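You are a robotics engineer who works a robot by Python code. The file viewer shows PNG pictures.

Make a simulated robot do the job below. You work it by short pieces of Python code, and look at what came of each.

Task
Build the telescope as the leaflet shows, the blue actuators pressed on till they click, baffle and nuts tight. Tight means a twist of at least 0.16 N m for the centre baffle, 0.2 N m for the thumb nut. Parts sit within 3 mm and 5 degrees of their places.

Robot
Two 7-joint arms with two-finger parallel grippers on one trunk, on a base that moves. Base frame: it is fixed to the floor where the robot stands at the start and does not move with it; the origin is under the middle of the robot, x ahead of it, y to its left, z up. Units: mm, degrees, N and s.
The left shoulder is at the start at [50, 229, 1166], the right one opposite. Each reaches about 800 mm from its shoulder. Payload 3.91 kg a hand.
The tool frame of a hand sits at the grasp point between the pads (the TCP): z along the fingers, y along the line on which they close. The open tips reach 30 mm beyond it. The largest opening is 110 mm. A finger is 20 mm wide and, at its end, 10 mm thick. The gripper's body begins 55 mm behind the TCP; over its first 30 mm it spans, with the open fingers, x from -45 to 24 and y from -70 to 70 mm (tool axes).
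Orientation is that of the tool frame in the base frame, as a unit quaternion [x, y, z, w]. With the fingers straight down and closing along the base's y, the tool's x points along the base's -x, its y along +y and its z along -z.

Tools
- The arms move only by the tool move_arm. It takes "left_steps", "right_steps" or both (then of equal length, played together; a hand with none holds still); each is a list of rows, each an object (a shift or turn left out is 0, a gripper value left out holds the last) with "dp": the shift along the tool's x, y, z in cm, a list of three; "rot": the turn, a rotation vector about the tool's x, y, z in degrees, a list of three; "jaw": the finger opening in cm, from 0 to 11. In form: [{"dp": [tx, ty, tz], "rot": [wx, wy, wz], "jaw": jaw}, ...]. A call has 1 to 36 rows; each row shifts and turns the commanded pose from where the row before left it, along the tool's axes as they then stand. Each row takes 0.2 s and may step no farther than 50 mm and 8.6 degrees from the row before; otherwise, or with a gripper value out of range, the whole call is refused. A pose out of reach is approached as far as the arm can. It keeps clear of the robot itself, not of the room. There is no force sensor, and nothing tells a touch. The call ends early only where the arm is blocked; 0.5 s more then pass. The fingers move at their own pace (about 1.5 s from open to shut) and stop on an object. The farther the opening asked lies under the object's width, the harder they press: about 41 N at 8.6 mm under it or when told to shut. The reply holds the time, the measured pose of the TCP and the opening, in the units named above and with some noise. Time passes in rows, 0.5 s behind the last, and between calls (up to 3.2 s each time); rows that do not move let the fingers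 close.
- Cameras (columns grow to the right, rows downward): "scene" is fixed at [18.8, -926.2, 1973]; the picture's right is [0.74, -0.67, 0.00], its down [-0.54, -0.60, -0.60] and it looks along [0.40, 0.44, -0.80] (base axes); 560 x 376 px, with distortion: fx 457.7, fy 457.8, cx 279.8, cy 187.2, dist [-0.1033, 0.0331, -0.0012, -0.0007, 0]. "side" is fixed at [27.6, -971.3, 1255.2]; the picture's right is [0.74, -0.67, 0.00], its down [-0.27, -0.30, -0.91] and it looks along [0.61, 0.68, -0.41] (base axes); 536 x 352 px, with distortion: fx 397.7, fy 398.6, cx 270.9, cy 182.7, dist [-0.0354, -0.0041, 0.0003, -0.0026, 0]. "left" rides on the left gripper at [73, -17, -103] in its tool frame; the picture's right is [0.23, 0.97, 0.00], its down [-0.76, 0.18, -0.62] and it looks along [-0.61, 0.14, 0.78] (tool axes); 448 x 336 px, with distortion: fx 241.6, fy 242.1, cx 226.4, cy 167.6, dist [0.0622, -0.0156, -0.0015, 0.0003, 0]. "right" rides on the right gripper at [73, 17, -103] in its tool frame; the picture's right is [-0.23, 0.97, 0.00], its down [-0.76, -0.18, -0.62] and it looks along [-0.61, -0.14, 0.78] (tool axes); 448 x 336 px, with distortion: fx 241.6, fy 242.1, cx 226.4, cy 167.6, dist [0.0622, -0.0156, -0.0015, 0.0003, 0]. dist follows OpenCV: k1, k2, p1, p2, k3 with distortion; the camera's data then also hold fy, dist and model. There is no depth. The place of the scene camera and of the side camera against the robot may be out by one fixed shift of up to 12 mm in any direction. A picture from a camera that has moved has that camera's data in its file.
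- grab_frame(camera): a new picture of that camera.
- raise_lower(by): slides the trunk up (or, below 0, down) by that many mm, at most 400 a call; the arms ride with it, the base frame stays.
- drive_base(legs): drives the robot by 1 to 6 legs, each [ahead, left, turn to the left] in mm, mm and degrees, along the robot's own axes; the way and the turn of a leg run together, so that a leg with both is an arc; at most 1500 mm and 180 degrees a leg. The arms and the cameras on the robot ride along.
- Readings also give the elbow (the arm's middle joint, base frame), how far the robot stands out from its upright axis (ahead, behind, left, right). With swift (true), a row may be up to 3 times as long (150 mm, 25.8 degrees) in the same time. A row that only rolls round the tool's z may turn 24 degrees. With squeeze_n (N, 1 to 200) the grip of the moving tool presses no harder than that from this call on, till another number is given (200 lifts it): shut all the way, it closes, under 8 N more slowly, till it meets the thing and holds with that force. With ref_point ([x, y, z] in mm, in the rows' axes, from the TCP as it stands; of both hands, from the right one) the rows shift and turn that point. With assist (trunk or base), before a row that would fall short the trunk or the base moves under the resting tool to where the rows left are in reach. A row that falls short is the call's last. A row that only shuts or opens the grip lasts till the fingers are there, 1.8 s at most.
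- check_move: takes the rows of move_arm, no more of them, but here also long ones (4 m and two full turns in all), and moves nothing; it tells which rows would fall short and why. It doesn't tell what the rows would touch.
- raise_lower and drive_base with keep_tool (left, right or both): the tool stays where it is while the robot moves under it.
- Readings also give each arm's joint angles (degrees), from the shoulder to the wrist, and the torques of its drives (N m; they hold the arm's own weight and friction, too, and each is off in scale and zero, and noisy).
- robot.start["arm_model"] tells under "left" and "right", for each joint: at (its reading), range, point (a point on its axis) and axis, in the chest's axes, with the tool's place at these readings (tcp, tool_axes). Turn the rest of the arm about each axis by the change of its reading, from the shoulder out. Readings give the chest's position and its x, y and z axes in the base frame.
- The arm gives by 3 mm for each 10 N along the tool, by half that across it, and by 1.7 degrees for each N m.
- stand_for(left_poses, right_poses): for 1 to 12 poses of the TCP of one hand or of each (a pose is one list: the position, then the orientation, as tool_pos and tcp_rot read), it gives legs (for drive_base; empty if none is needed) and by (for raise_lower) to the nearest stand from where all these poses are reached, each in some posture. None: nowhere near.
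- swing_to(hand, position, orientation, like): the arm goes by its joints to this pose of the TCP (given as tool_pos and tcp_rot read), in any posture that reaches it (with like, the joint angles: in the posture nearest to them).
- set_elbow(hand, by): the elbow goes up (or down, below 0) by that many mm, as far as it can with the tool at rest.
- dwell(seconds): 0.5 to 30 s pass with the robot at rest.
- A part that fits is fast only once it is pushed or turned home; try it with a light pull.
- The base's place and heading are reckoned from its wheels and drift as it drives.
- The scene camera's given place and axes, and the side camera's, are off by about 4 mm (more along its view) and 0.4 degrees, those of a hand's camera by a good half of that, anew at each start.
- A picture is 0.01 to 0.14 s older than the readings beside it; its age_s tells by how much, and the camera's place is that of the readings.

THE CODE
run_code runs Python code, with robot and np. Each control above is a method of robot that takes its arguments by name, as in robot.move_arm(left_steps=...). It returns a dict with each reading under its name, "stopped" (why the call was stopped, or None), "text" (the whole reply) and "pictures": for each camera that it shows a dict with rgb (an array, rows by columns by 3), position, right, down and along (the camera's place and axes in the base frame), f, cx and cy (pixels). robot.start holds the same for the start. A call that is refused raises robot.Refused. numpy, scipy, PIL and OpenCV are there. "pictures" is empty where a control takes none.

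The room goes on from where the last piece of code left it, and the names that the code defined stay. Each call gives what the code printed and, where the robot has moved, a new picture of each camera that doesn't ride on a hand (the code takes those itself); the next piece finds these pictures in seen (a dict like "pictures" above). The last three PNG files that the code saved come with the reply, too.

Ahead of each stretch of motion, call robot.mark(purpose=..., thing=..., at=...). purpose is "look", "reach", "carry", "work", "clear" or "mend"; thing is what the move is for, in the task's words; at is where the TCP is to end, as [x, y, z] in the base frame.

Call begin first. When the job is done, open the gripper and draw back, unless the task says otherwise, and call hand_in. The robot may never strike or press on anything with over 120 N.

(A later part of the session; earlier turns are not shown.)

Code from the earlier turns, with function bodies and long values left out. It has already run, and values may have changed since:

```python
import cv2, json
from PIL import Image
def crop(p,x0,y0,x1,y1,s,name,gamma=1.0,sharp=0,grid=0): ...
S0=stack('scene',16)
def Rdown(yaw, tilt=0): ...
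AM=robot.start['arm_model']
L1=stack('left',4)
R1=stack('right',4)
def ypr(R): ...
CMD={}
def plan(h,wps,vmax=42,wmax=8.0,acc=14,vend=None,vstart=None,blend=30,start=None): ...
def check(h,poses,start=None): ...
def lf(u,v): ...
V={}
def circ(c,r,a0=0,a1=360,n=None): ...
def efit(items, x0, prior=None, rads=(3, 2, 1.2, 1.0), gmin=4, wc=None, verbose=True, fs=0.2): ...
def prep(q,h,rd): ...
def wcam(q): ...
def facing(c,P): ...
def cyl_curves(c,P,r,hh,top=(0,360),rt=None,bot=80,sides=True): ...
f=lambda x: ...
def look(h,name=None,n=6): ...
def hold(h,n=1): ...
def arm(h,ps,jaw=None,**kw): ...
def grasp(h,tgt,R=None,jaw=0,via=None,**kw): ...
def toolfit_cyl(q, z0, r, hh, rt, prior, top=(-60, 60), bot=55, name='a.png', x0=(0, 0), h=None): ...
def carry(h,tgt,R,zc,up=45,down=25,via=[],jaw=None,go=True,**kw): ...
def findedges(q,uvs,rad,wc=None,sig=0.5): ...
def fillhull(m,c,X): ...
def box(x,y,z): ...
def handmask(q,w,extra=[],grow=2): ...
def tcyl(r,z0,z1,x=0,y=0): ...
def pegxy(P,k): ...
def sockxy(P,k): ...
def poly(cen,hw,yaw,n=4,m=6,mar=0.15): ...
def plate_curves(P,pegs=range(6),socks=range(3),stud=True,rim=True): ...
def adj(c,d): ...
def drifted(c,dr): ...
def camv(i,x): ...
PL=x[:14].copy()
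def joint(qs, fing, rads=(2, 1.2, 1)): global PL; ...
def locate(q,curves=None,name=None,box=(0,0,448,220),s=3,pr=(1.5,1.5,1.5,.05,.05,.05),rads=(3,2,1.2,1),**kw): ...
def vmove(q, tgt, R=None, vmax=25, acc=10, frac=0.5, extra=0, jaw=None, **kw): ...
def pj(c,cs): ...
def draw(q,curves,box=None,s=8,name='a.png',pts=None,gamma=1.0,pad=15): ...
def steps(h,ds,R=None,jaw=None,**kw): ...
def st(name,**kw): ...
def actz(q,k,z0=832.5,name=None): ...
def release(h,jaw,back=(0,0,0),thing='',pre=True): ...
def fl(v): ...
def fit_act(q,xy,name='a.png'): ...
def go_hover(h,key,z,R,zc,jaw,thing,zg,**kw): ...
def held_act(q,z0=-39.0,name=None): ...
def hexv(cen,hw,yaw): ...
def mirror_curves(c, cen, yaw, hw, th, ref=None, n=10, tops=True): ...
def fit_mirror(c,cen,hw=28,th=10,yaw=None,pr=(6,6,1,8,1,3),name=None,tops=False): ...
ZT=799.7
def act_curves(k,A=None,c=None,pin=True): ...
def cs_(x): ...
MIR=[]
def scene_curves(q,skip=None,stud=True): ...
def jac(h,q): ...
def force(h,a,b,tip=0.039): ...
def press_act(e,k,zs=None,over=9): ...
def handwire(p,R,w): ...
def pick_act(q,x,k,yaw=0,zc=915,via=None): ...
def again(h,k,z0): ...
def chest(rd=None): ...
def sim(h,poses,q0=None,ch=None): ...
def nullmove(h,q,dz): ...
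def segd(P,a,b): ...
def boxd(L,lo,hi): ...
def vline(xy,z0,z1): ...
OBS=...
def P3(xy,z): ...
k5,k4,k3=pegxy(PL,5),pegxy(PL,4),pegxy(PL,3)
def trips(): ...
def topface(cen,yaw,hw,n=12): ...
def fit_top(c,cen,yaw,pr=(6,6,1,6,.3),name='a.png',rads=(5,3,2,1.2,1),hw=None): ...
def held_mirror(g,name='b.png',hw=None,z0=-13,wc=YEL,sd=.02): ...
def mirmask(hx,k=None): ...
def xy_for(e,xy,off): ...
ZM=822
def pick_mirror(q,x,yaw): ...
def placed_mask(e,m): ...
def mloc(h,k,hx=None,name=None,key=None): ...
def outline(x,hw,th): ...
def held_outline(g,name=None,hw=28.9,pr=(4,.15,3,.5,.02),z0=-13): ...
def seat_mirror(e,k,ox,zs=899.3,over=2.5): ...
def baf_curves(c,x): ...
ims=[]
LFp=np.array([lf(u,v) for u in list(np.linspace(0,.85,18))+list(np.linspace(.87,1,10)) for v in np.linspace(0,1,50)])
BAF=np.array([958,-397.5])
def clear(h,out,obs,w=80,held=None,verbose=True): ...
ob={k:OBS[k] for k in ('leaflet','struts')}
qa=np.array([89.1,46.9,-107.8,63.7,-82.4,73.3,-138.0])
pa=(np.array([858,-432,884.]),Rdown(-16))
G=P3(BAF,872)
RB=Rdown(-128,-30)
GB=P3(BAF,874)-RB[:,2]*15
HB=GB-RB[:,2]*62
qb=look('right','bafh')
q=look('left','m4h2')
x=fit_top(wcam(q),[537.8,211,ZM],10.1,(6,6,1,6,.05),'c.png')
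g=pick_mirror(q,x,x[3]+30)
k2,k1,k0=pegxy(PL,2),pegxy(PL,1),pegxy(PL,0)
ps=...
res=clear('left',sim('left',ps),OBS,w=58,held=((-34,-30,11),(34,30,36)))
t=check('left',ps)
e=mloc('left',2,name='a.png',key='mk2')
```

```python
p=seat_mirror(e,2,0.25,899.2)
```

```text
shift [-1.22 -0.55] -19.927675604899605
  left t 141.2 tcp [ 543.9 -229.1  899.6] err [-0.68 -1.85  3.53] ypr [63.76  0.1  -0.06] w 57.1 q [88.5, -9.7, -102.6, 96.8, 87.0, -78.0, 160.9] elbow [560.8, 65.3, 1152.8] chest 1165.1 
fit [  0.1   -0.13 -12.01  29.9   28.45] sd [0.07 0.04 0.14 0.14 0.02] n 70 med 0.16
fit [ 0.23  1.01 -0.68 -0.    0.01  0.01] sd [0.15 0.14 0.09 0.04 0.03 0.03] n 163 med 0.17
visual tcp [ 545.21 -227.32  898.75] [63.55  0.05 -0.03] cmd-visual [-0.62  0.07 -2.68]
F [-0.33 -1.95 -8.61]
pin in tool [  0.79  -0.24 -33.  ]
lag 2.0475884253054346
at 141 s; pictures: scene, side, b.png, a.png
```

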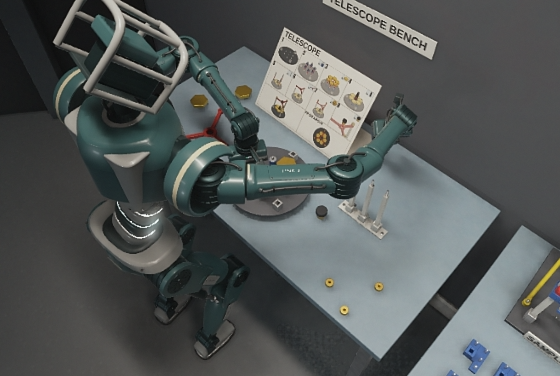

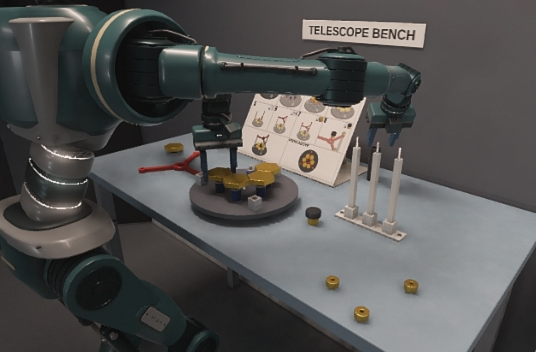

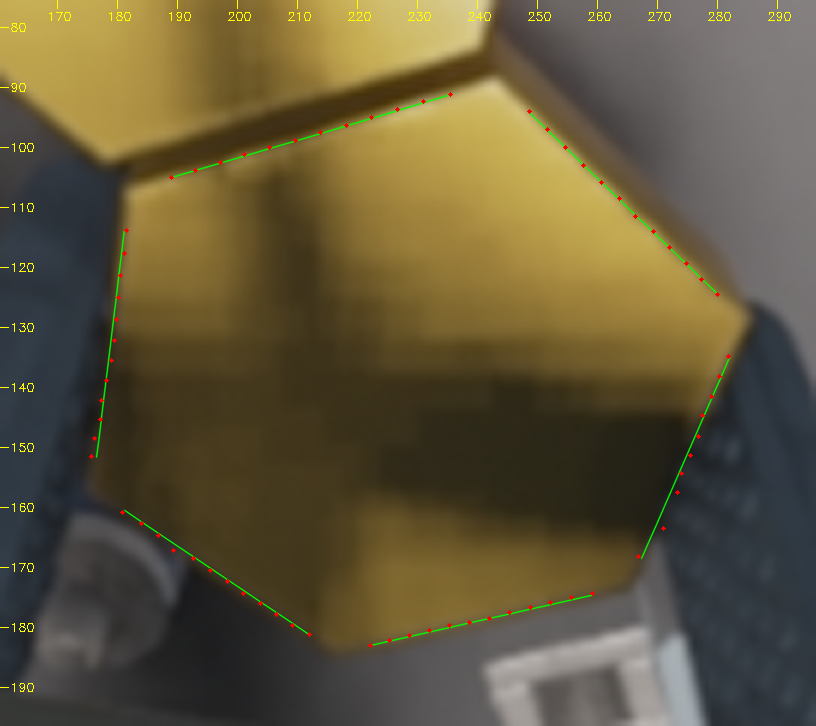

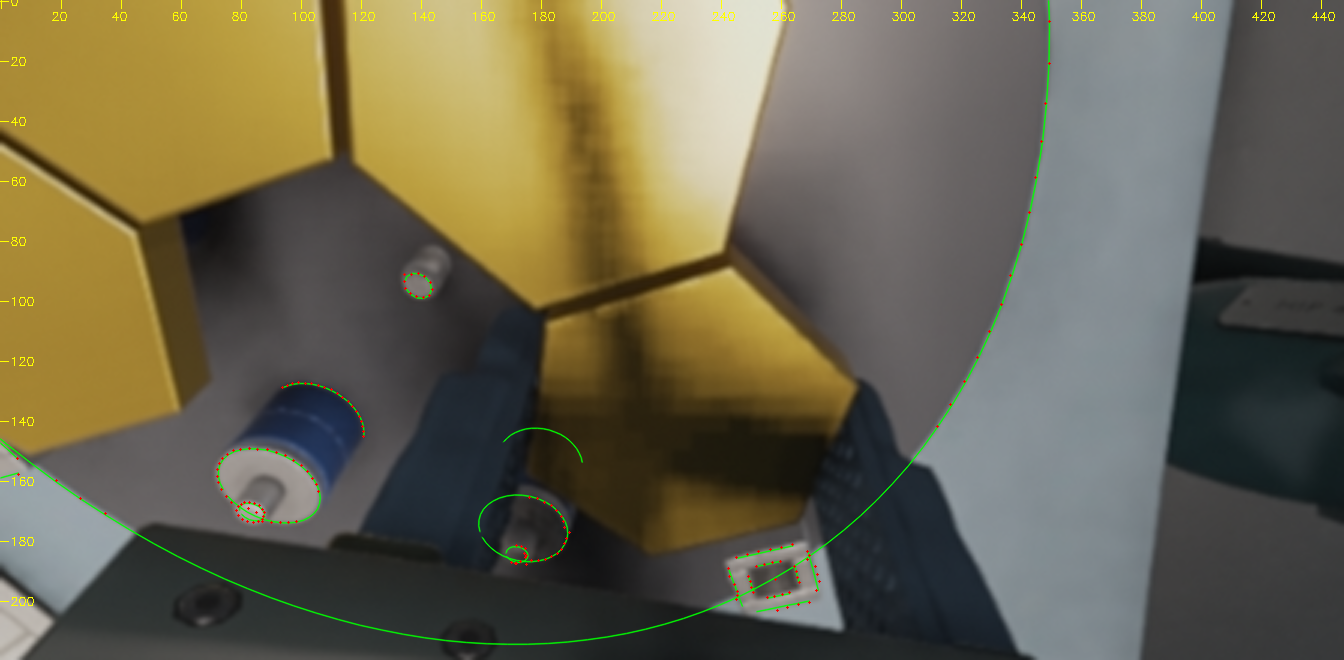

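```python
MIR.append(2); m5=np.array([657,203.5]); m6=np.array([812,131.7])
release('left',68,(0,0,2.0),'mirror')
robot.mark(purpose='reach',thing='mirror',at=fl(P3(m5,835)))
r=carry('left',P3(m5,882),Rdown(21.3),935,up=16,down=45,jaw={5:76})
q=look('left','m5h'); q['mask']=handmask(q,76,grow=1); x=fit_top(wcam(q),P3(m5,ZM),-8.7,(6,6,1,6,.05),'c.png')
assert np.hypot(*(x[:2]-m5))<6
g=pick_mirror(q,x,x[3]+30); held_outline(g,pr=(4,1,3,.5,2),hw=29)
robot.mark(purpose='carry',thing='mirror',at=fl(P3(k1,899.5)))
r=carry('left',P3(k1,916),Rdown(3.64),942,up=60,down=13)
e=mloc('left',1,name='a.png',key='mk1'); held_outline(e,pr=(4,1,3,.5,2),hw=29)
```

```text
left t 145.5 tcp [655.6 202.8 882.4] err [-1.4 -0.7  0.4] ypr [21.56 -0.2   0.16] w 76.1 q [90.5, 53.2, -106.9, 97.7, 88.2, -73.8, 56.3] elbow [408.2, 351.1, 1156.4] chest 1160.7 
fit [657.24 202.15 822.45  -8.76  28.46] sd [0.12 0.09 0.34 0.18 0.05] n 60 med 0.1
  left t 147.7 tcp [657.2 201.5 834. ] err [-0.9  -1.13 -1.  ] ypr [21.09  0.14 -0.49] w 57.1 q [85.9, 51.1, -109.6, 94.5, 85.6, -67.2, 55.9] elbow [415.9, 342.5, 1138.5] chest 1160.9 
fit [-0.46 -0.65 -9.73 30.23 28.45] sd [0.07 0.04 0.13 0.15 0.02] n 67 med 0.14
fit [  2.03   0.35 -13.25  29.99  14.15] sd [0.12 0.03 0.14 0.14 0.25] n 83 med 0.12
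  left t 151.2 tcp [ 595.2 -193.7  917.6] err [-0.97 -0.51  1.6 ] ypr [ 3.9   0.34 -0.13] w 57.1 q [91.2, -3.3, -101.3, 94.2, 90.1, -78.5, 91.4] elbow [562.7, 100.1, 1164.3] chest 1163.9 
fit [-0.48 -0.5  -9.57 30.39 28.45] sd [0.08 0.04 0.14 0.16 0.02] n 68 med 0.19
fit [-0.35 -0.4  -0.85 -0.06 -0.03 -0.  ] sd [0.12 0.11 0.1  0.03 0.04 0.03] n 90 med 0.08
visual tcp [ 595.99 -193.42  916.78] [ 3.65  0.3  -0.14] cmd-visual [ 0.18  0.23 -0.78]
fit [  1.44   0.29 -12.49  30.01  13.45] sd [0.11 0.03 0.12 0.13 0.23] n 82 med 0.1
at 151 s; pictures: scene, side, c.png, b.png, a.png
```

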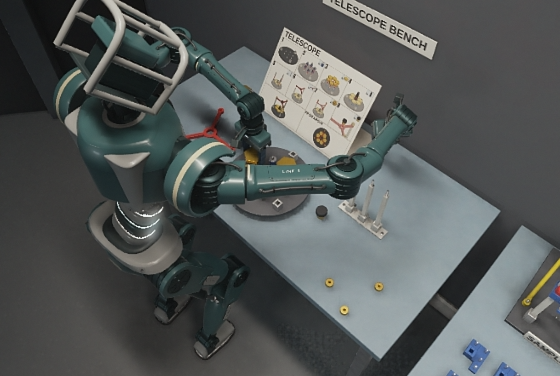

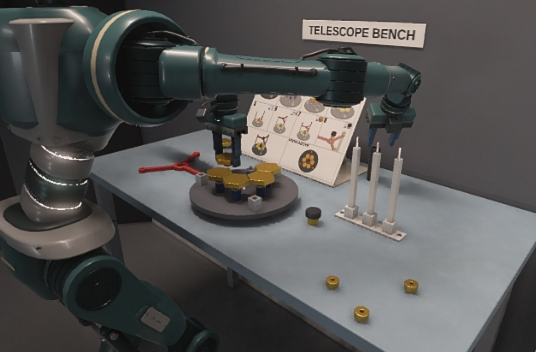

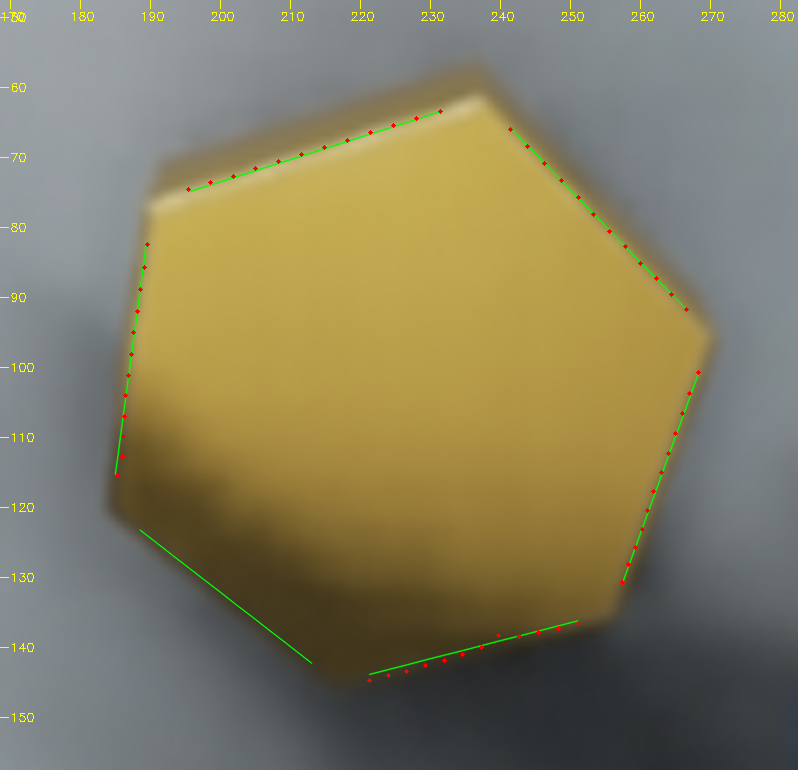

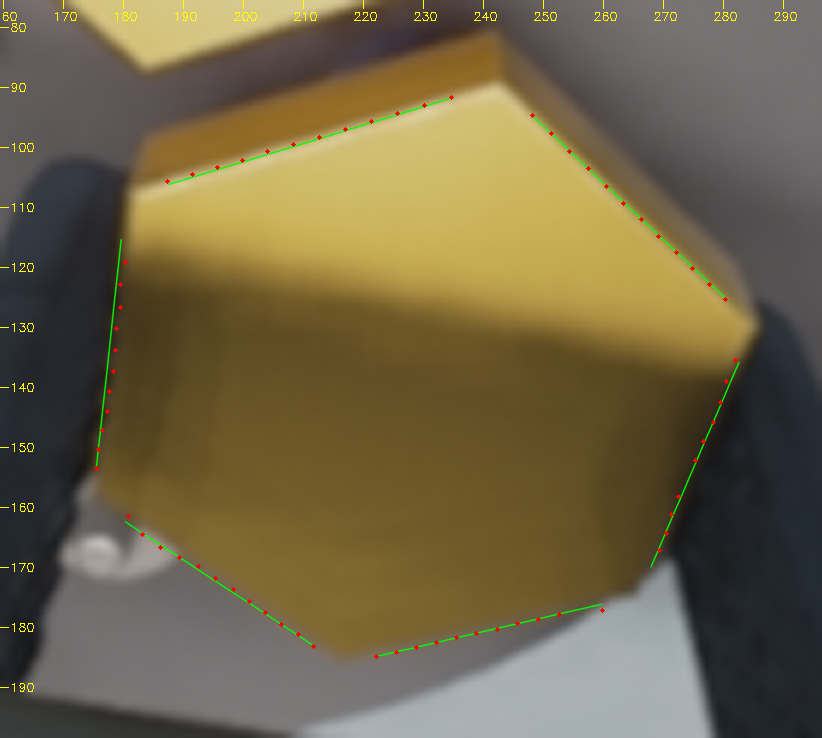

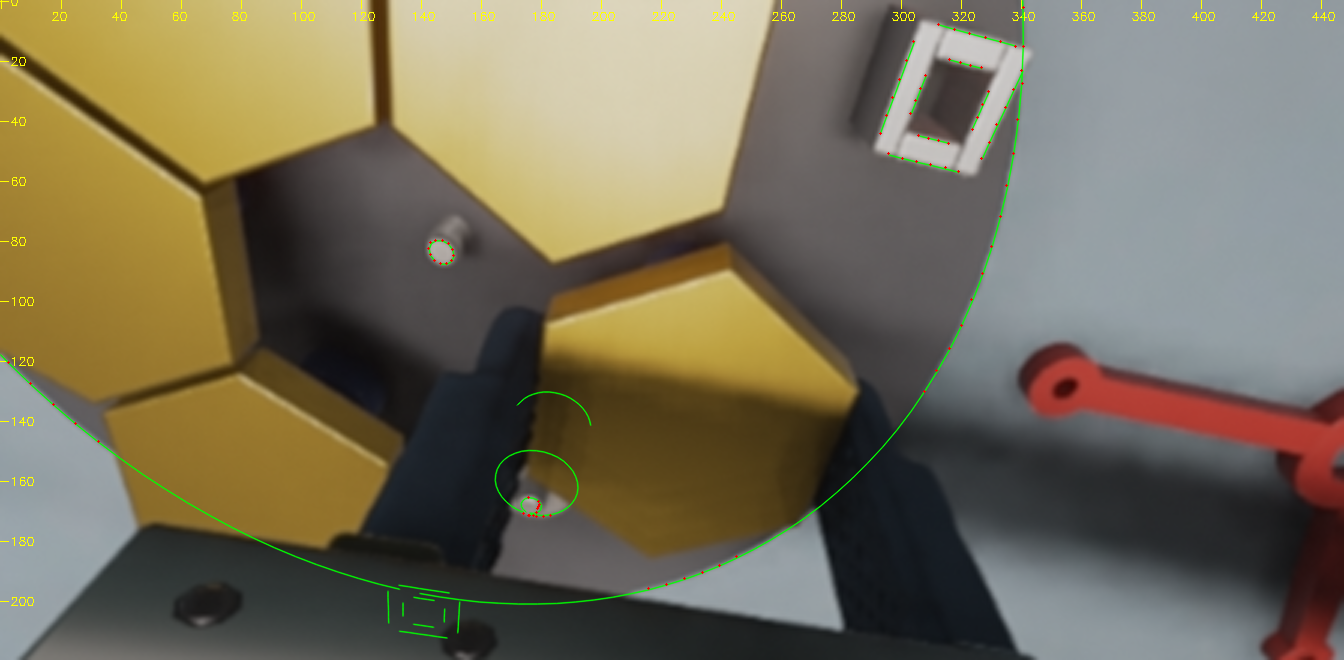

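```python
p=seat_mirror(e,1,0.85,898.2)
```

```text
shift [-0.86  0.25] -21.07714767563607
  left t 152.6 tcp [ 593.9 -192.3  898. ] err [-1.41  0.64  3.08] ypr [ 3.78  0.34 -0.13] w 57.1 q [89.2, -3.6, -102.9, 93.6, 88.1, -77.1, 91.4] elbow [560.8, 98.5, 1154.1] chest 1164.1 
fit [ -0.1   -0.19 -10.29  29.93  28.45] sd [0.08 0.04 0.12 0.16 0.02] n 71 med 0.13
fit [ 0.67 -0.7  -0.1  -0.01 -0.    0.06] sd [0.12 0.11 0.1  0.04 0.04 0.03] n 95 med 0.12
visual tcp [ 595.33 -192.94  898.33] [ 3.62  0.31 -0.14] cmd-visual [-0.02  0.   -3.41]
F [ 1.01 -0.98 -8.  ]
pin in tool [  0.64  -0.22 -33.  ]
lag 2.6313141885926825
at 153 s; pictures: scene, side, b.png, a.png
```

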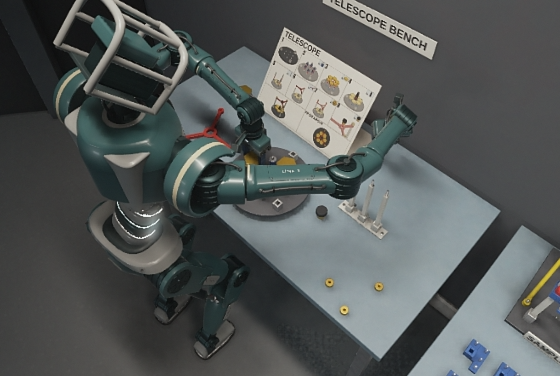

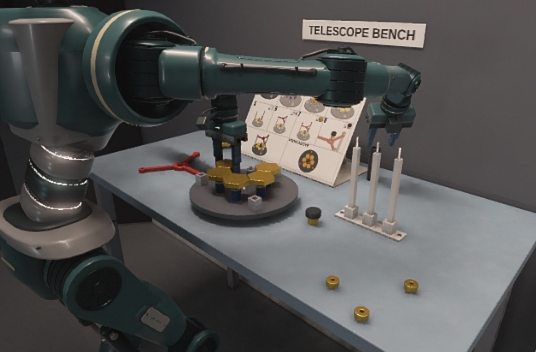

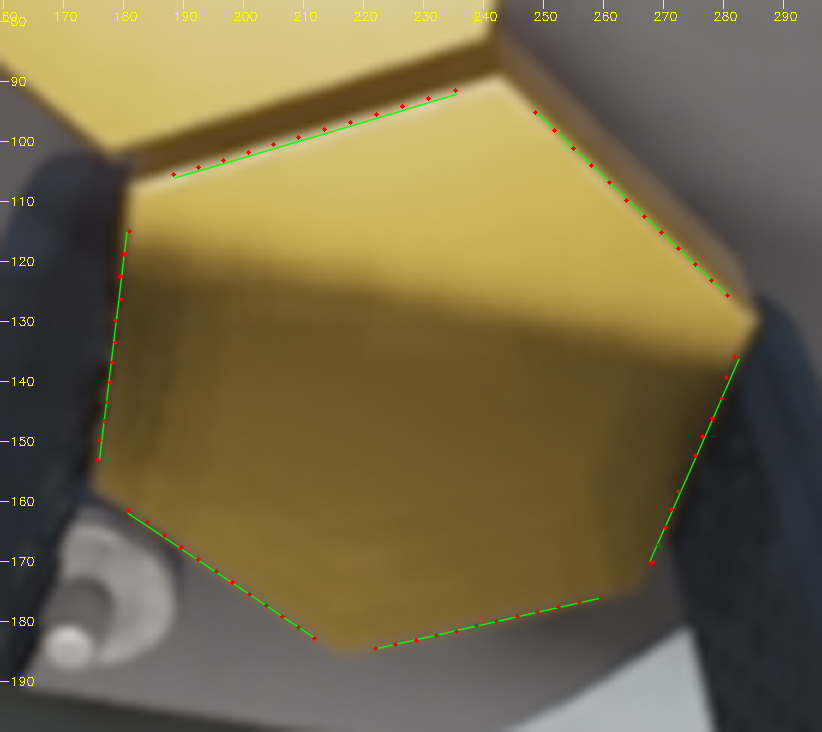

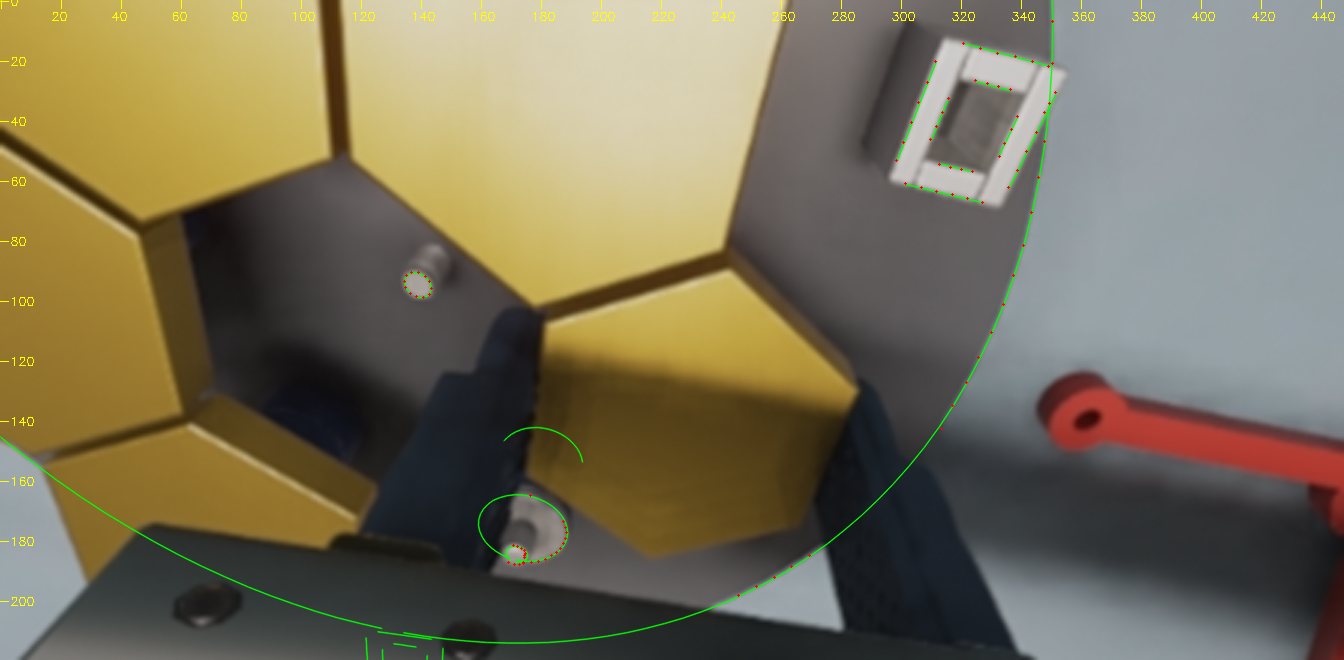

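```python
MIR.append(1)
release('left',68,(0,0,2.5),'mirror')
robot.mark(purpose='reach',thing='mirror',at=fl(P3(m6,835)))
ps=plan('left',[(P3(k1,935),Rdown(3.64),16),([755,115,930],Rdown(-22),60),(P3(m6,915),Rdown(-27.4),18),(P3(m6,882),Rdown(-27.4))])
res=clear('left',sim('left',ps+plan('left',[(P3(m6,835),Rdown(-27.4))],start=ps[-1])),OBS,w=76); t=check('left',ps); print(t)
assert t=='every row is in reach' and res['leaflet'][0]>12
arm('left',ps,{5:76})
q=look('left','m6h'); q['mask']=handmask(q,76,grow=1); x=fit_top(wcam(q),P3(m6,ZM),2.6,(6,6,1,6,.05),'c.png')
assert np.hypot(*(x[:2]-m6))<6
g=pick_mirror(q,x,x[3]-30); held_outline(g,pr=(4,1,3,.5,2),hw=29)
robot.mark(purpose='carry',thing='mirror',at=fl(P3(k0,899.5)))
ps=plan('left',[(P3(CMD['left'][0],915),Rdown(-27.4),40),([745,100,935],Rdown(-33),60),(P3(k0,945),Rdown(-56.36),14),(P3(k0,916),Rdown(-56.36))])
res=clear('left',sim('left',ps),OBS,w=58,held=((-34,-30,11),(34,30,36))); t=check('left',ps); print(t)
assert t=='every row is in reach' and res['leaflet'][0]>12
arm('left',ps)
e=mloc('left',0,name='a.png',key='mk0'); held_outline(e,pr=(4,1,3,.5,2),hw=29)
```

```text
{'struts': (264, 'body', 0), 'leaflet': (18, 'fing', 17), 'baffle': (362, 'body', 0)} joint margins [77. 20. 45. 42. 69. 35. 81.] end q [  80.   17. -102.   44.   94.  -73.   -9.] elbow [ 532.  203. 1109.]
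every row is in reach
  left t 156.6 tcp [812.  131.2 883.2] err [ 0.  -0.5  1.2] ypr [-27.18   0.2    0.17] w 75.8 q [84.5, 19.4, -99.4, 50.3, 93.0, -78.0, -6.0] elbow [528.8, 217.4, 1132.6] chest 1165.1 
fit [811.38 133.23 823.21   2.94  28.47] sd [0.14 0.05 0.32 0.2  0.05] n 72 med 0.21
  left t 158.9 tcp [810.5 132.2 835.9] err [-0.72 -1.19  0.94] ypr [-27.07   0.08  -0.33] w 57.0 q [79.3, 17.2, -98.9, 45.0, 91.5, -74.3, -8.7] elbow [531.0, 207.9, 1104.6] chest 1165.1 
fit [  0.2   -0.07 -10.93  30.02  28.45] sd [0.08 0.05 0.12 0.16 0.02] n 67 med 0.11
fit [  3.12   0.25 -15.13  29.99  18.85] sd [0.13 0.04 0.14 0.15 0.29] n 81 med 0.14
{'struts': (230, 'body', 14), 'leaflet': (23, 'held', 0), 'baffle': (297, 'held', 14)} joint margins [ 79.  13.  48.  44.  71.  31. 151.] end q [ 88. -10. -98.  76.  90. -82.  20.] elbow [ 561.   64. 1150.]
every row is in reach
  left t 162.3 tcp [ 648.6 -219.   915.4] err [-1.78  1.05 -0.6 ] ypr [-56.31  -0.1   -0.05] w 57.0 q [89.5, -10.0, -100.0, 76.6, 91.9, -80.3, 20.4] elbow [562.4, 61.2, 1157.1] chest 1162.0 
fit [ -0.15  -0.79 -11.02  29.93  28.45] sd [0.07 0.04 0.13 0.14 0.02] n 62 med 0.11
fit [ 0.08  0.16 -0.25 -0.    0.02  0.08] sd [0.17 0.13 0.12 0.04 0.04 0.03] n 71 med 0.12
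visual tcp [ 649.36 -219.15  915.75] [-56.27  -0.04  -0.04] cmd-visual [ 1.02 -0.91  0.25]
fit [  1.42   0.31 -14.91  30.13  11.72] sd [0.12 0.04 0.12 0.13 0.27] n 81 med 0.13
at 162 s; pictures: scene, side, c.png, b.png, a.png
```

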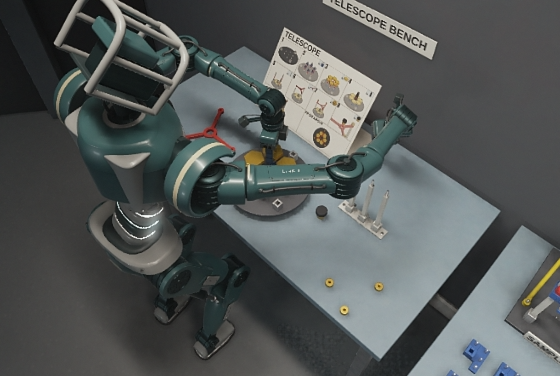

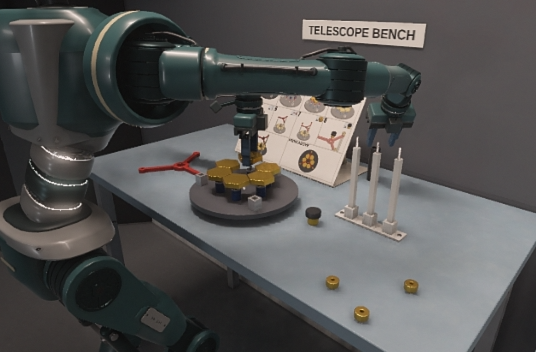

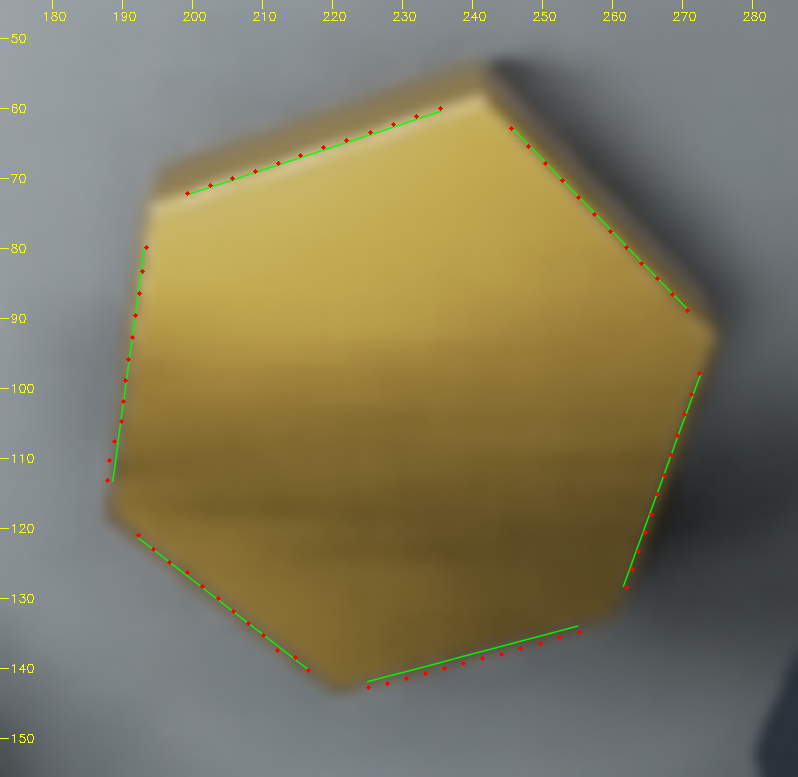

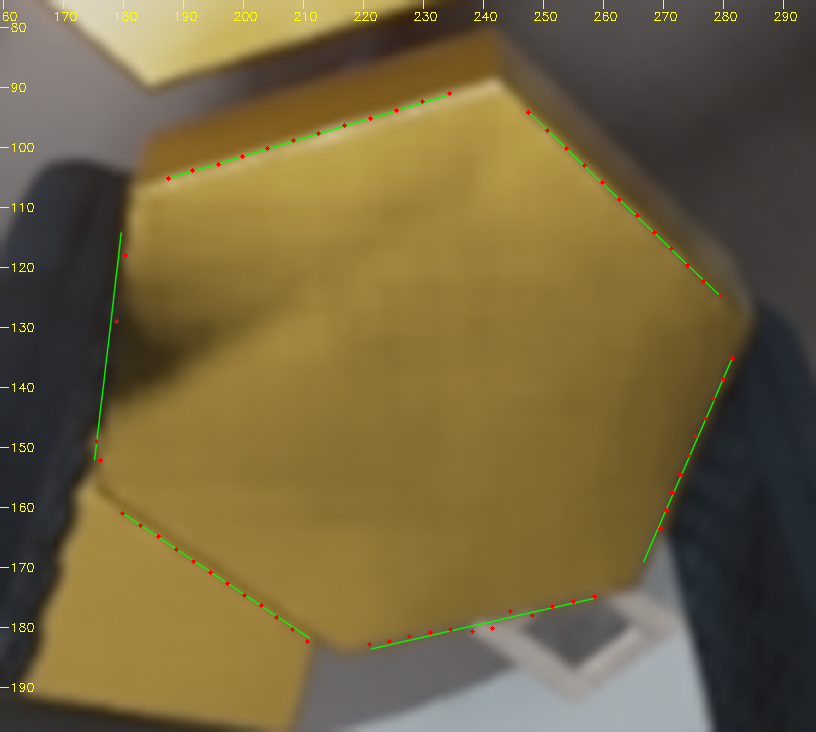

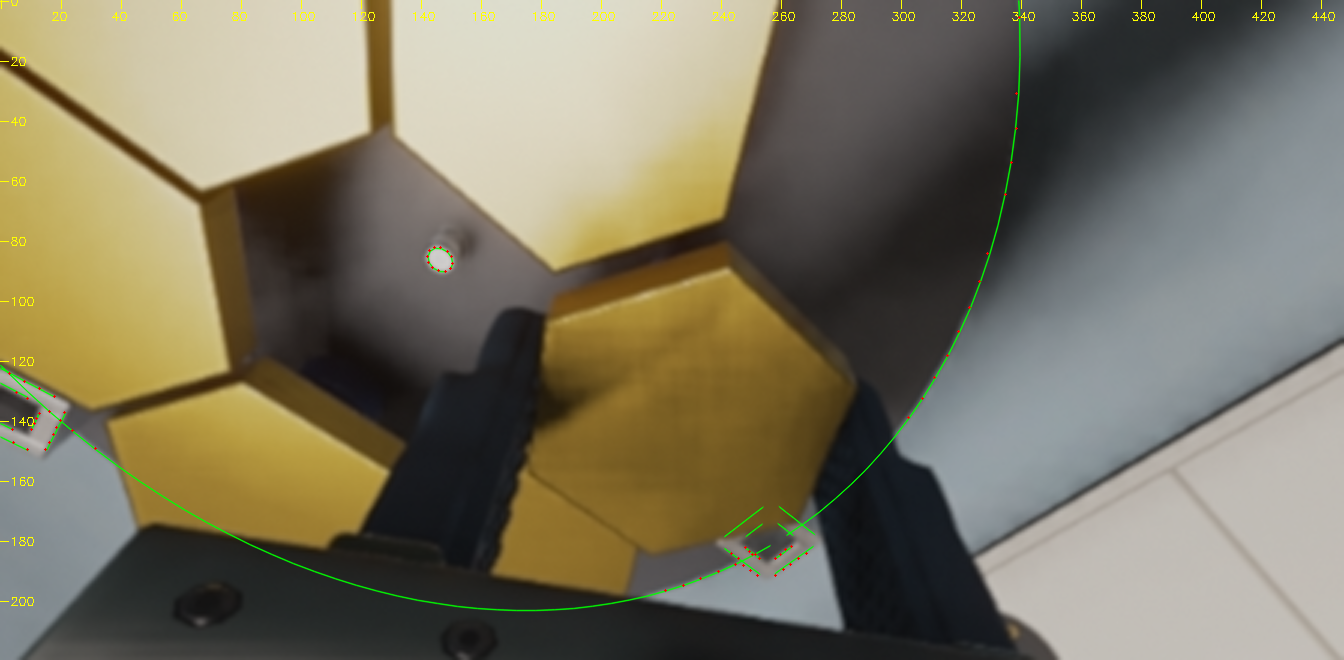

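```python
p=seat_mirror(e,0,0.8,899.0)
```

```text
shift [ 0.61 -0.25] -19.254047771244245
  left t 163.7 tcp [ 650.  -219.9  899.4] err [-0.99  0.4   2.65] ypr [-56.31  -0.15  -0.21] w 57.0 q [87.6, -10.5, -101.1, 75.2, 90.7, -79.3, 19.8] elbow [560.6, 61.6, 1145.3] chest 1162.1 
fit [  0.59  -0.14 -12.57  29.91  28.45] sd [0.08 0.04 0.12 0.15 0.02] n 71 med 0.18
fit [ 0.34 -0.12  0.64  0.    0.06  0.07] sd [0.16 0.15 0.12 0.04 0.04 0.03] n 66 med 0.15
visual tcp [ 650.5  -219.65  899.48] [-56.28  -0.32  -0.18] cmd-visual [ 0.49 -0.66 -2.73]
F [ 1.04 -2.63 -4.52]
pin in tool [  0.46  -0.22 -33.  ]
lag 2.9758322193192726
at 164 s; pictures: scene, side, b.png, a.png
```

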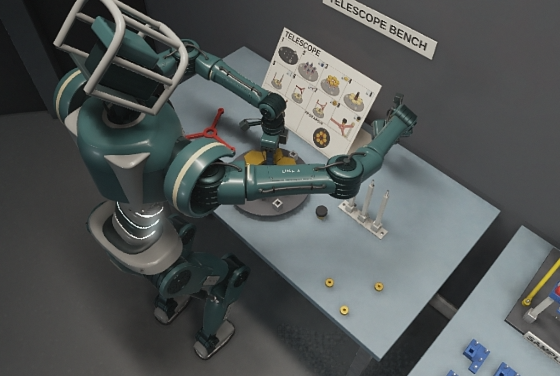

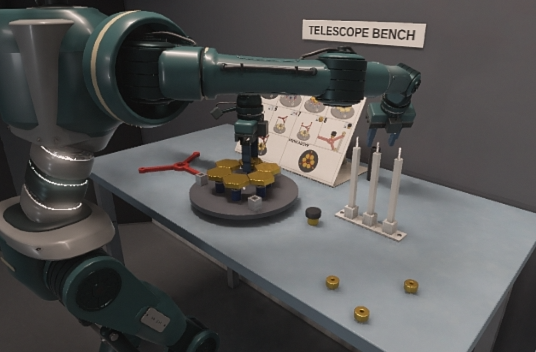

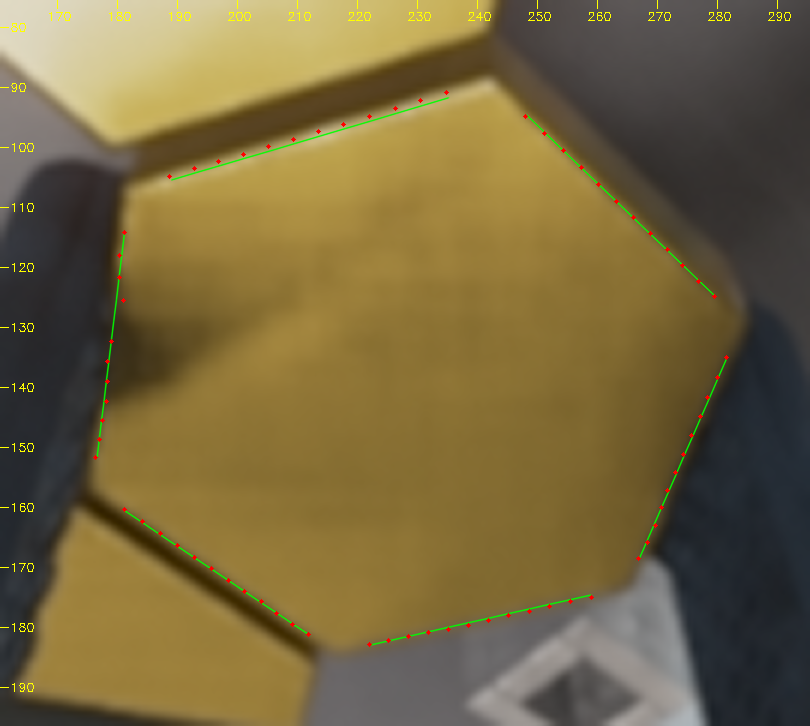

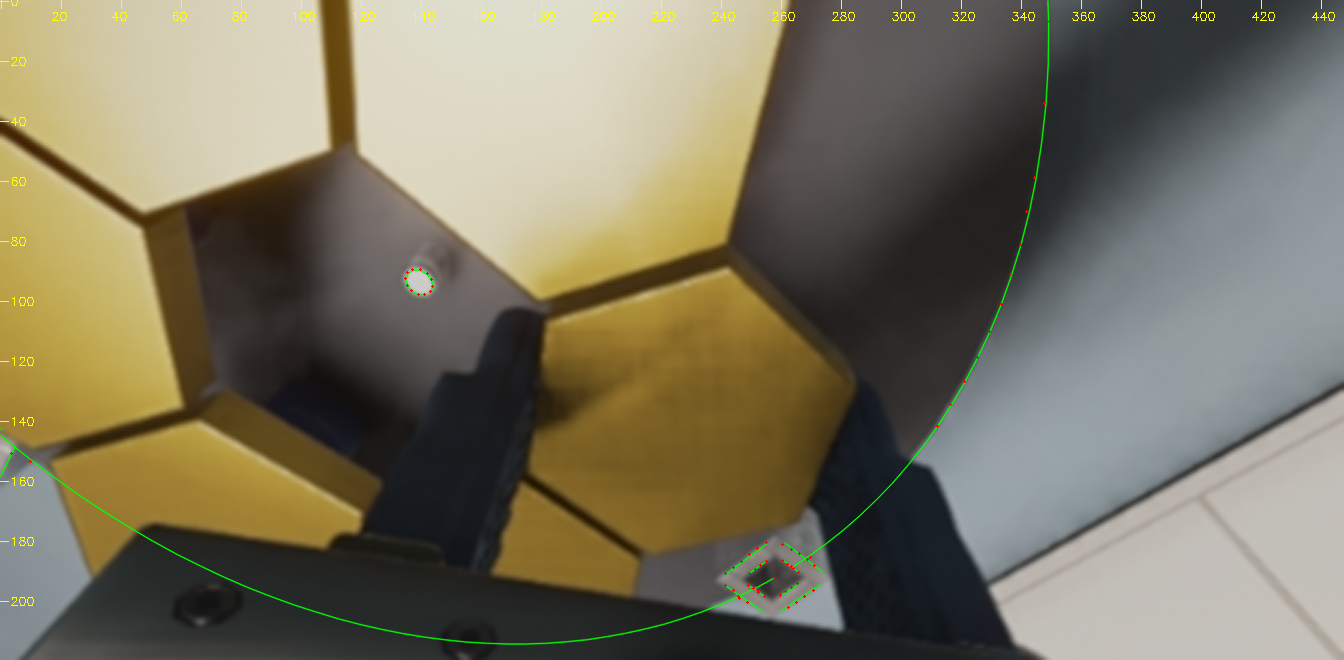

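```python
MIR.append(0)
release('left',68,(0,0,2.8),'mirror')
robot.mark(purpose='clear',thing='mirror',at=[611,126,915])
r=carry('left',[611,126,915],Rdown(44),938,up=18,down=30,jaw={5:64})
qb=look('right','bafh2',10); qb['mask']=handmask(qb,50,grow=1); cb=wcam(qb)
ZB=91
def baf_top(x): return [circ([x[0],x[1],x[2]],x[3],0,352,48),circ([x[0],x[1],x[2]],x[4],0,352,48)]
def baf_all(c,x):
    a=facing(c,[x[0],x[1],0]); return baf_top(x)+[circ([x[0],x[1],ZT+.5],x[5],a-60,a+60)]
x,E=efit([(cb,lambda x:pj(cb,baf_all(cb,x)))],[958,-397.5,ZT+91,13.3,10,15],[5,5,3,1,1,1],rads=(4,2.5,1.5,1),gmin=2)
draw(cb,baf_all(cb,x),pts=E[0],name='a.png',gamma=0.7); xb=x
ims=[]
for c,bx in [(wcam(V['m3h']),(280,140,340,200)),(wcam(R1),(255,170,295,210)),(wcam(L1),(0,115,60,175)),(S0,(355,120,400,165))]:
    ims.append(cv2.resize(draw(c,baf_all(c,x),bx,10,None,gamma=0.6),(500,500)))
Image.fromarray(np.vstack([np.hstack(ims[:2]),np.hstack(ims[2:])])).save('b.png')
```

```text
left t 168.3 tcp [610.9 125.6 914.6] err [-0.1 -0.4 -0.4] ypr [43.79  0.04  0.11] w 64.2 q [93.7, 51.3, -106.4, 113.7, 86.7, -76.8, 96.5] elbow [417.3, 344.7, 1174.0] chest 1167.5 
Traceback (most recent call last):
  File "code75", line 11, in <module>
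    x,E=efit([(cb,lambda x:pj(cb,baf_all(cb,x)))],[958,-397.5,ZT+91,13.3,10,15],[5,5,3,1,1,1],rads=(4,2.5,1.5,1),gmin=2)
        ~~~~^^^^^^^^^^^^^^^^^^^^^^^^^^^^^^^^^^^^^^^^^^^^^^^^^^^^^^^^^^^^^^^^^^^^^^^^^^^^^^^^^^^^^^^^^^^^^^^^^^^^^^^^^^^^
  File "code18", line 34, in efit
    s=least_squares(lambda y:np.r_[r_(y),fs*(y-x0)/np.array(prior,float)] if prior is not None else r_(y),x,loss='soft_l1',f_scale=0.5,x_scale='jac'); x=s.x
  File "code18", line 34, in <lambda>
    s=least_squares(lambda y:np.r_[r_(y),fs*(y-x0)/np.array(prior,float)] if prior is not None else r_(y),x,loss='soft_l1',f_scale=0.5,x_scale='jac'); x=s.x
                                   ~~^^^
  File "code18", line 28, in r_
    o=[(np.sum((np.vstack(f(y))-e[0])*e[1],1)*np.clip((e[2]-gmin)/(2*gmin),0,1)**.5) for (q,f),e in zip(items,E)]
                ~~~~~~~~~~~~~~~^~~~~
ValueError: operands could not be broadcast together with shapes (113,2) (112,2)
at 168 s; pictures: scene, side
```

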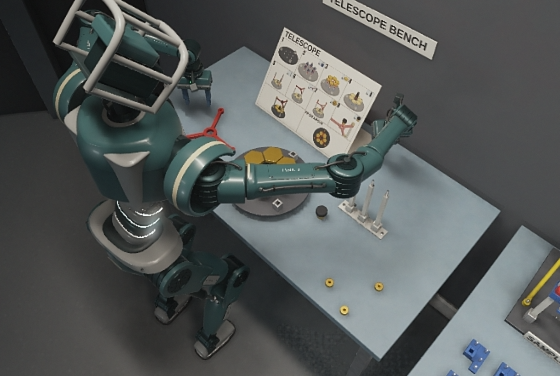

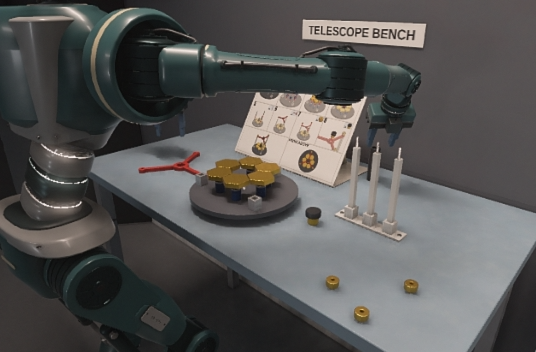

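```python
def circ(c,r,a0=0,a1=360,n=None):
    n=n or max(6,int(abs(a1-a0)/7.5+0.01)+1); a=np.radians(np.linspace(a0,a1,n)); return np.c_[c[0]+r*np.cos(a),c[1]+r*np.sin(a),a*0+c[2]]
x,E=efit([(cb,lambda x:pj(cb,baf_all(cb,x)))],[958,-397.5,ZT+91,13.3,10,15],[5,5,3,1,1,1],rads=(4,2.5,1.5,1),gmin=2)
draw(cb,baf_all(cb,x),pts=E[0],name='a.png',gamma=0.7); xb=x
ims=[]
for c,bx in [(wcam(V['m3h']),(280,140,340,200)),(wcam(R1),(255,170,295,210)),(wcam(L1),(0,115,60,175)),(S0,(355,120,400,165))]:
    ims.append(cv2.resize(draw(c,baf_all(c,x),bx,10,None,gamma=0.6),(500,500)))
Image.fromarray(np.vstack([np.hstack(ims[:2]),np.hstack(ims[2:])])).save('b.png')
```

```text
fit [ 958.21 -396.78  897.29   14.14   10.84   16.05] sd [0.05 0.35 1.79 0.15 0.12 0.3 ] n 113 med 0.1
at 168 s; pictures: a.png, b.png
```

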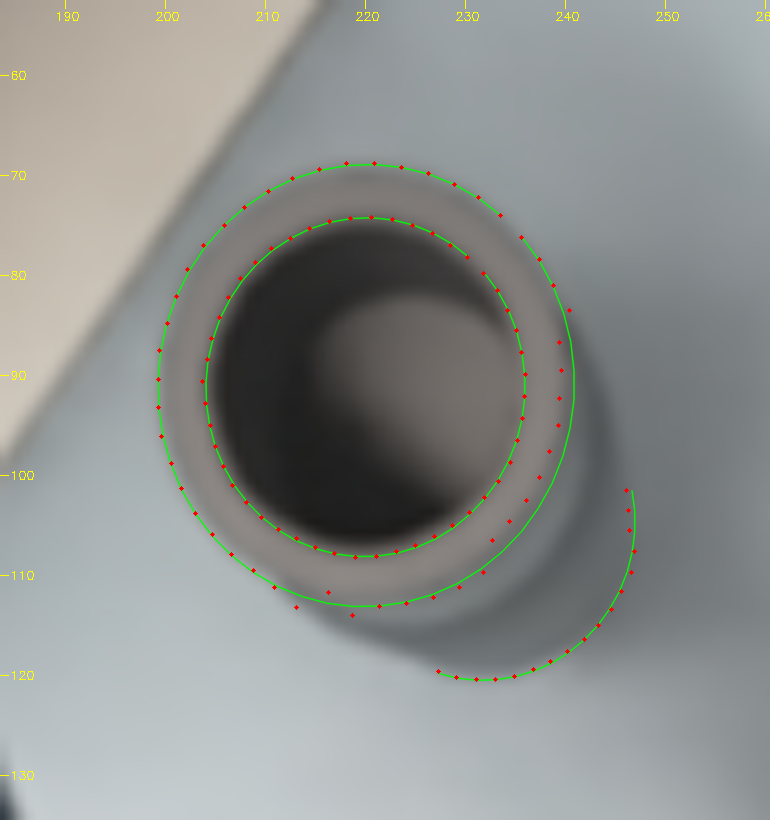

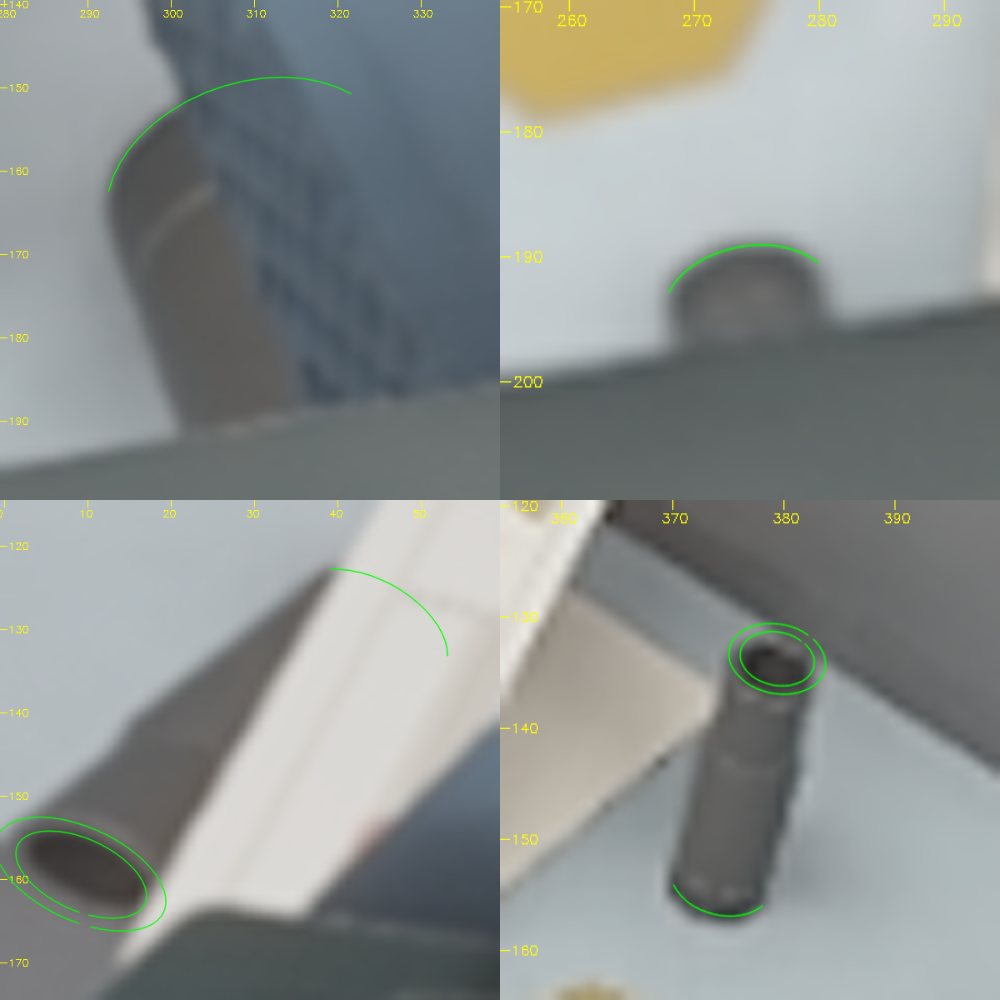

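```python
CEN=PL[:2].copy()
def RBh(hd,t=30): return Rdown(hd-180,-t)
def onaxis(xy,z,R): return P3(xy,z)-R[:,2]*15
GB=onaxis(xb,880,RB)
p1=plan('right',[(GB-RB[:,2]*30,RB,10),(GB,RB)],vmax=25,acc=10)
o=sim('right',p1); clear('right',o,ob,w=50); print(check('right',p1))
for h0 in (200,170,150):
    w=[(GB+[-4,-6,30],RB,25),(onaxis([900,-415],955,RBh(58)),RBh(58),50),(onaxis([760,-350],995,RBh((52+h0)/2)),RBh((52+h0)/2),80),(onaxis(CEN,995,RBh(h0)),RBh(h0),25),(onaxis(CEN,935,RBh(h0)),RBh(h0))]
    p2=plan('right',w,start=p1[-1]); o2=sim('right',p2,o[-1][0]); print(h0,len(p2)); clear('right',o2,ob,w=28)
    p3=[(onaxis(CEN,925,RBh(a)),RBh(a)) for a in np.arange(h0,40,-8)]; o3=sim('right',p3,o2[-1][0])
    for a,oo in list(zip(np.arange(h0,40,-8),o3))[::3]: print('   ',a,np.round(oo[0]),np.round(oo[1][3]))
```

```text
{'leaflet': (19, 'body', 4), 'struts': (43, 'fore1', 4)} joint margins [ 86.  63.  53.  38.  98.  56. 120.] end q [ 80.  40. -93.  40. -64.  57. -52.] elbow [ 603. -508. 1121.]
every row is in reach
200 25
{'leaflet': (24, 'fing', 2), 'struts': (53, 'fore1', 0)} joint margins [79. 63. 52. 37. 94.  9. 50.] end q [  85.   40.  -94.  106.  -70.  101. -122.] elbow [ 608. -504. 1146.]
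    200 [  84.   39.  -95.  106.  -71.  100. -123.] [ 608. -503. 1142.]
    176 [  83.   47.  -94.  108.  -68.   91. -106.] [ 589. -537. 1140.]
    152 [ 82.  55. -93. 113. -67.  81. -88.] [ 562. -571. 1141.]
    128 [ 82.  63. -93. 120. -71.  69. -67.] [ 532. -602. 1144.]
    104 [ 82.  69. -95. 128. -81.  58. -41.] [ 503. -624. 1147.]
    80 [ 81.  73. -96. 137. -99.  52.  -7.] [ 485. -635. 1149.]
    56 [  78.   72.  -96.  145. -122.   57.   33.] [ 490. -632. 1142.]
170 21
{'leaflet': (24, 'fing', 2), 'struts': (53, 'fore1', 0)} joint margins [79. 65. 52. 34. 96. 20. 71.] end q [  85.   49.  -94.  109.  -66.   89. -101.] elbow [ 583. -546. 1147.]
    170 [  84.   48.  -95.  109.  -67.   88. -102.] [ 583. -545. 1143.]
    146 [ 83.  57. -94. 114. -67.  78. -83.] [ 556. -579. 1144.]
    122 [ 83.  64. -95. 122. -72.  66. -62.] [ 525. -608. 1147.]
    98 [ 83.  71. -97. 130. -84.  55. -34.] [ 497. -628. 1150.]
    74 [  82.   73.  -98.  139. -105.   52.    3.] [ 484. -636. 1150.]
    50 [  79.   70.  -97.  146. -126.   60.   43.] [ 496. -628. 1142.]
150 19
{'leaflet': (23, 'fing', 2), 'struts': (52, 'fore1', 0)} joint margins [78. 65. 52. 30. 96. 29. 86.] end q [ 85.  55. -95. 113. -66.  80. -86.] elbow [ 560. -574. 1150.]
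    150 [ 84.  55. -95. 113. -67.  79. -87.] [ 561. -573. 1146.]
    126 [ 84.  63. -96. 120. -71.  67. -66.] [ 530. -604. 1149.]
    102 [ 84.  70. -97. 129. -81.  57. -39.] [ 502. -625. 1152.]
    78 [  83.   73.  -99.  138. -101.   51.   -3.] [ 485. -635. 1152.]
    54 [  81.   71.  -98.  145. -123.   58.   37.] [ 493. -630. 1145.]
at 168 s; pictures: scene, side
```

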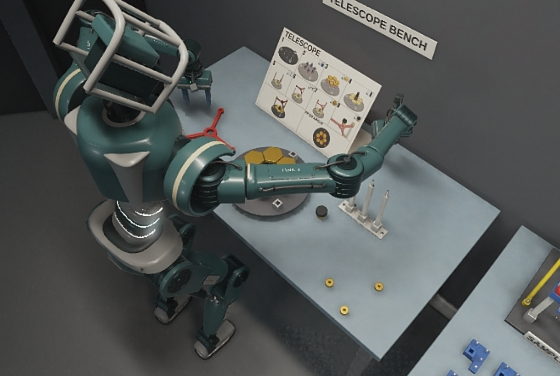

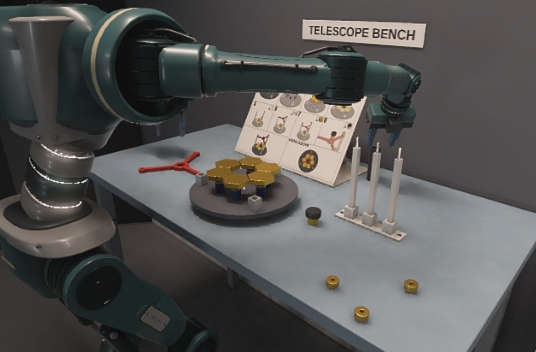

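```python
off=qb['cmd'][0]-qb['tm']; Rg=RB@qb['tR'].T@qb['cmd'][1]; print(off,ypr(qb['tR']))
robot.mark(purpose='reach',thing='centre baffle',at=fl(GB))
ps=plan('right',[(GB+off-RB[:,2]*30,Rg,10),(GB+off,Rg)],vmax=25,acc=10); ps+=[ps[-1]]*2
r=arm('right',ps,{len(ps)-1:0})
g=look('right','bafg',10); g['mask']=handmask(g,28,grow=0); c=wcam(g); print(g['tm'],ypr(g['tR']))
c['mask']=None
x,E=efit([(c,lambda x:pj(c,baf_top(x)))],xb[:5],[2,2,3,.02,.02],rads=(4,2.5,1.5,1),gmin=2)
draw(c,baf_all(c,np.r_[x,16]),pts=E[0],name='a.png',gamma=0.7); xbg=x; crop(g,0,0,448,230,3,'b.png',gamma=0.8);
```

```text
[-0.88  0.36 -1.01] [-127.76  -30.19    0.33]
  right t 170.3 tcp [ 950.9 -403.3  894.3] err [-1.81 -0.97  2.32] ypr [-128.57  -29.91   -0.4 ] w 29.6 q [79.6, 40.9, -92.8, 41.5, -64.7, 57.0, -50.4] elbow [601.8, -513.2, 1121.8] chest 1167.5 
[ 951.39 -402.56  893.17] [-128.43  -29.68   -0.27]
fit [ 955.56 -396.96  896.56   14.12   10.86] sd [0.04 0.02 0.21 0.02 0.02] n 90 med 0.17
at 170 s; pictures: scene, side, a.png, b.png
```

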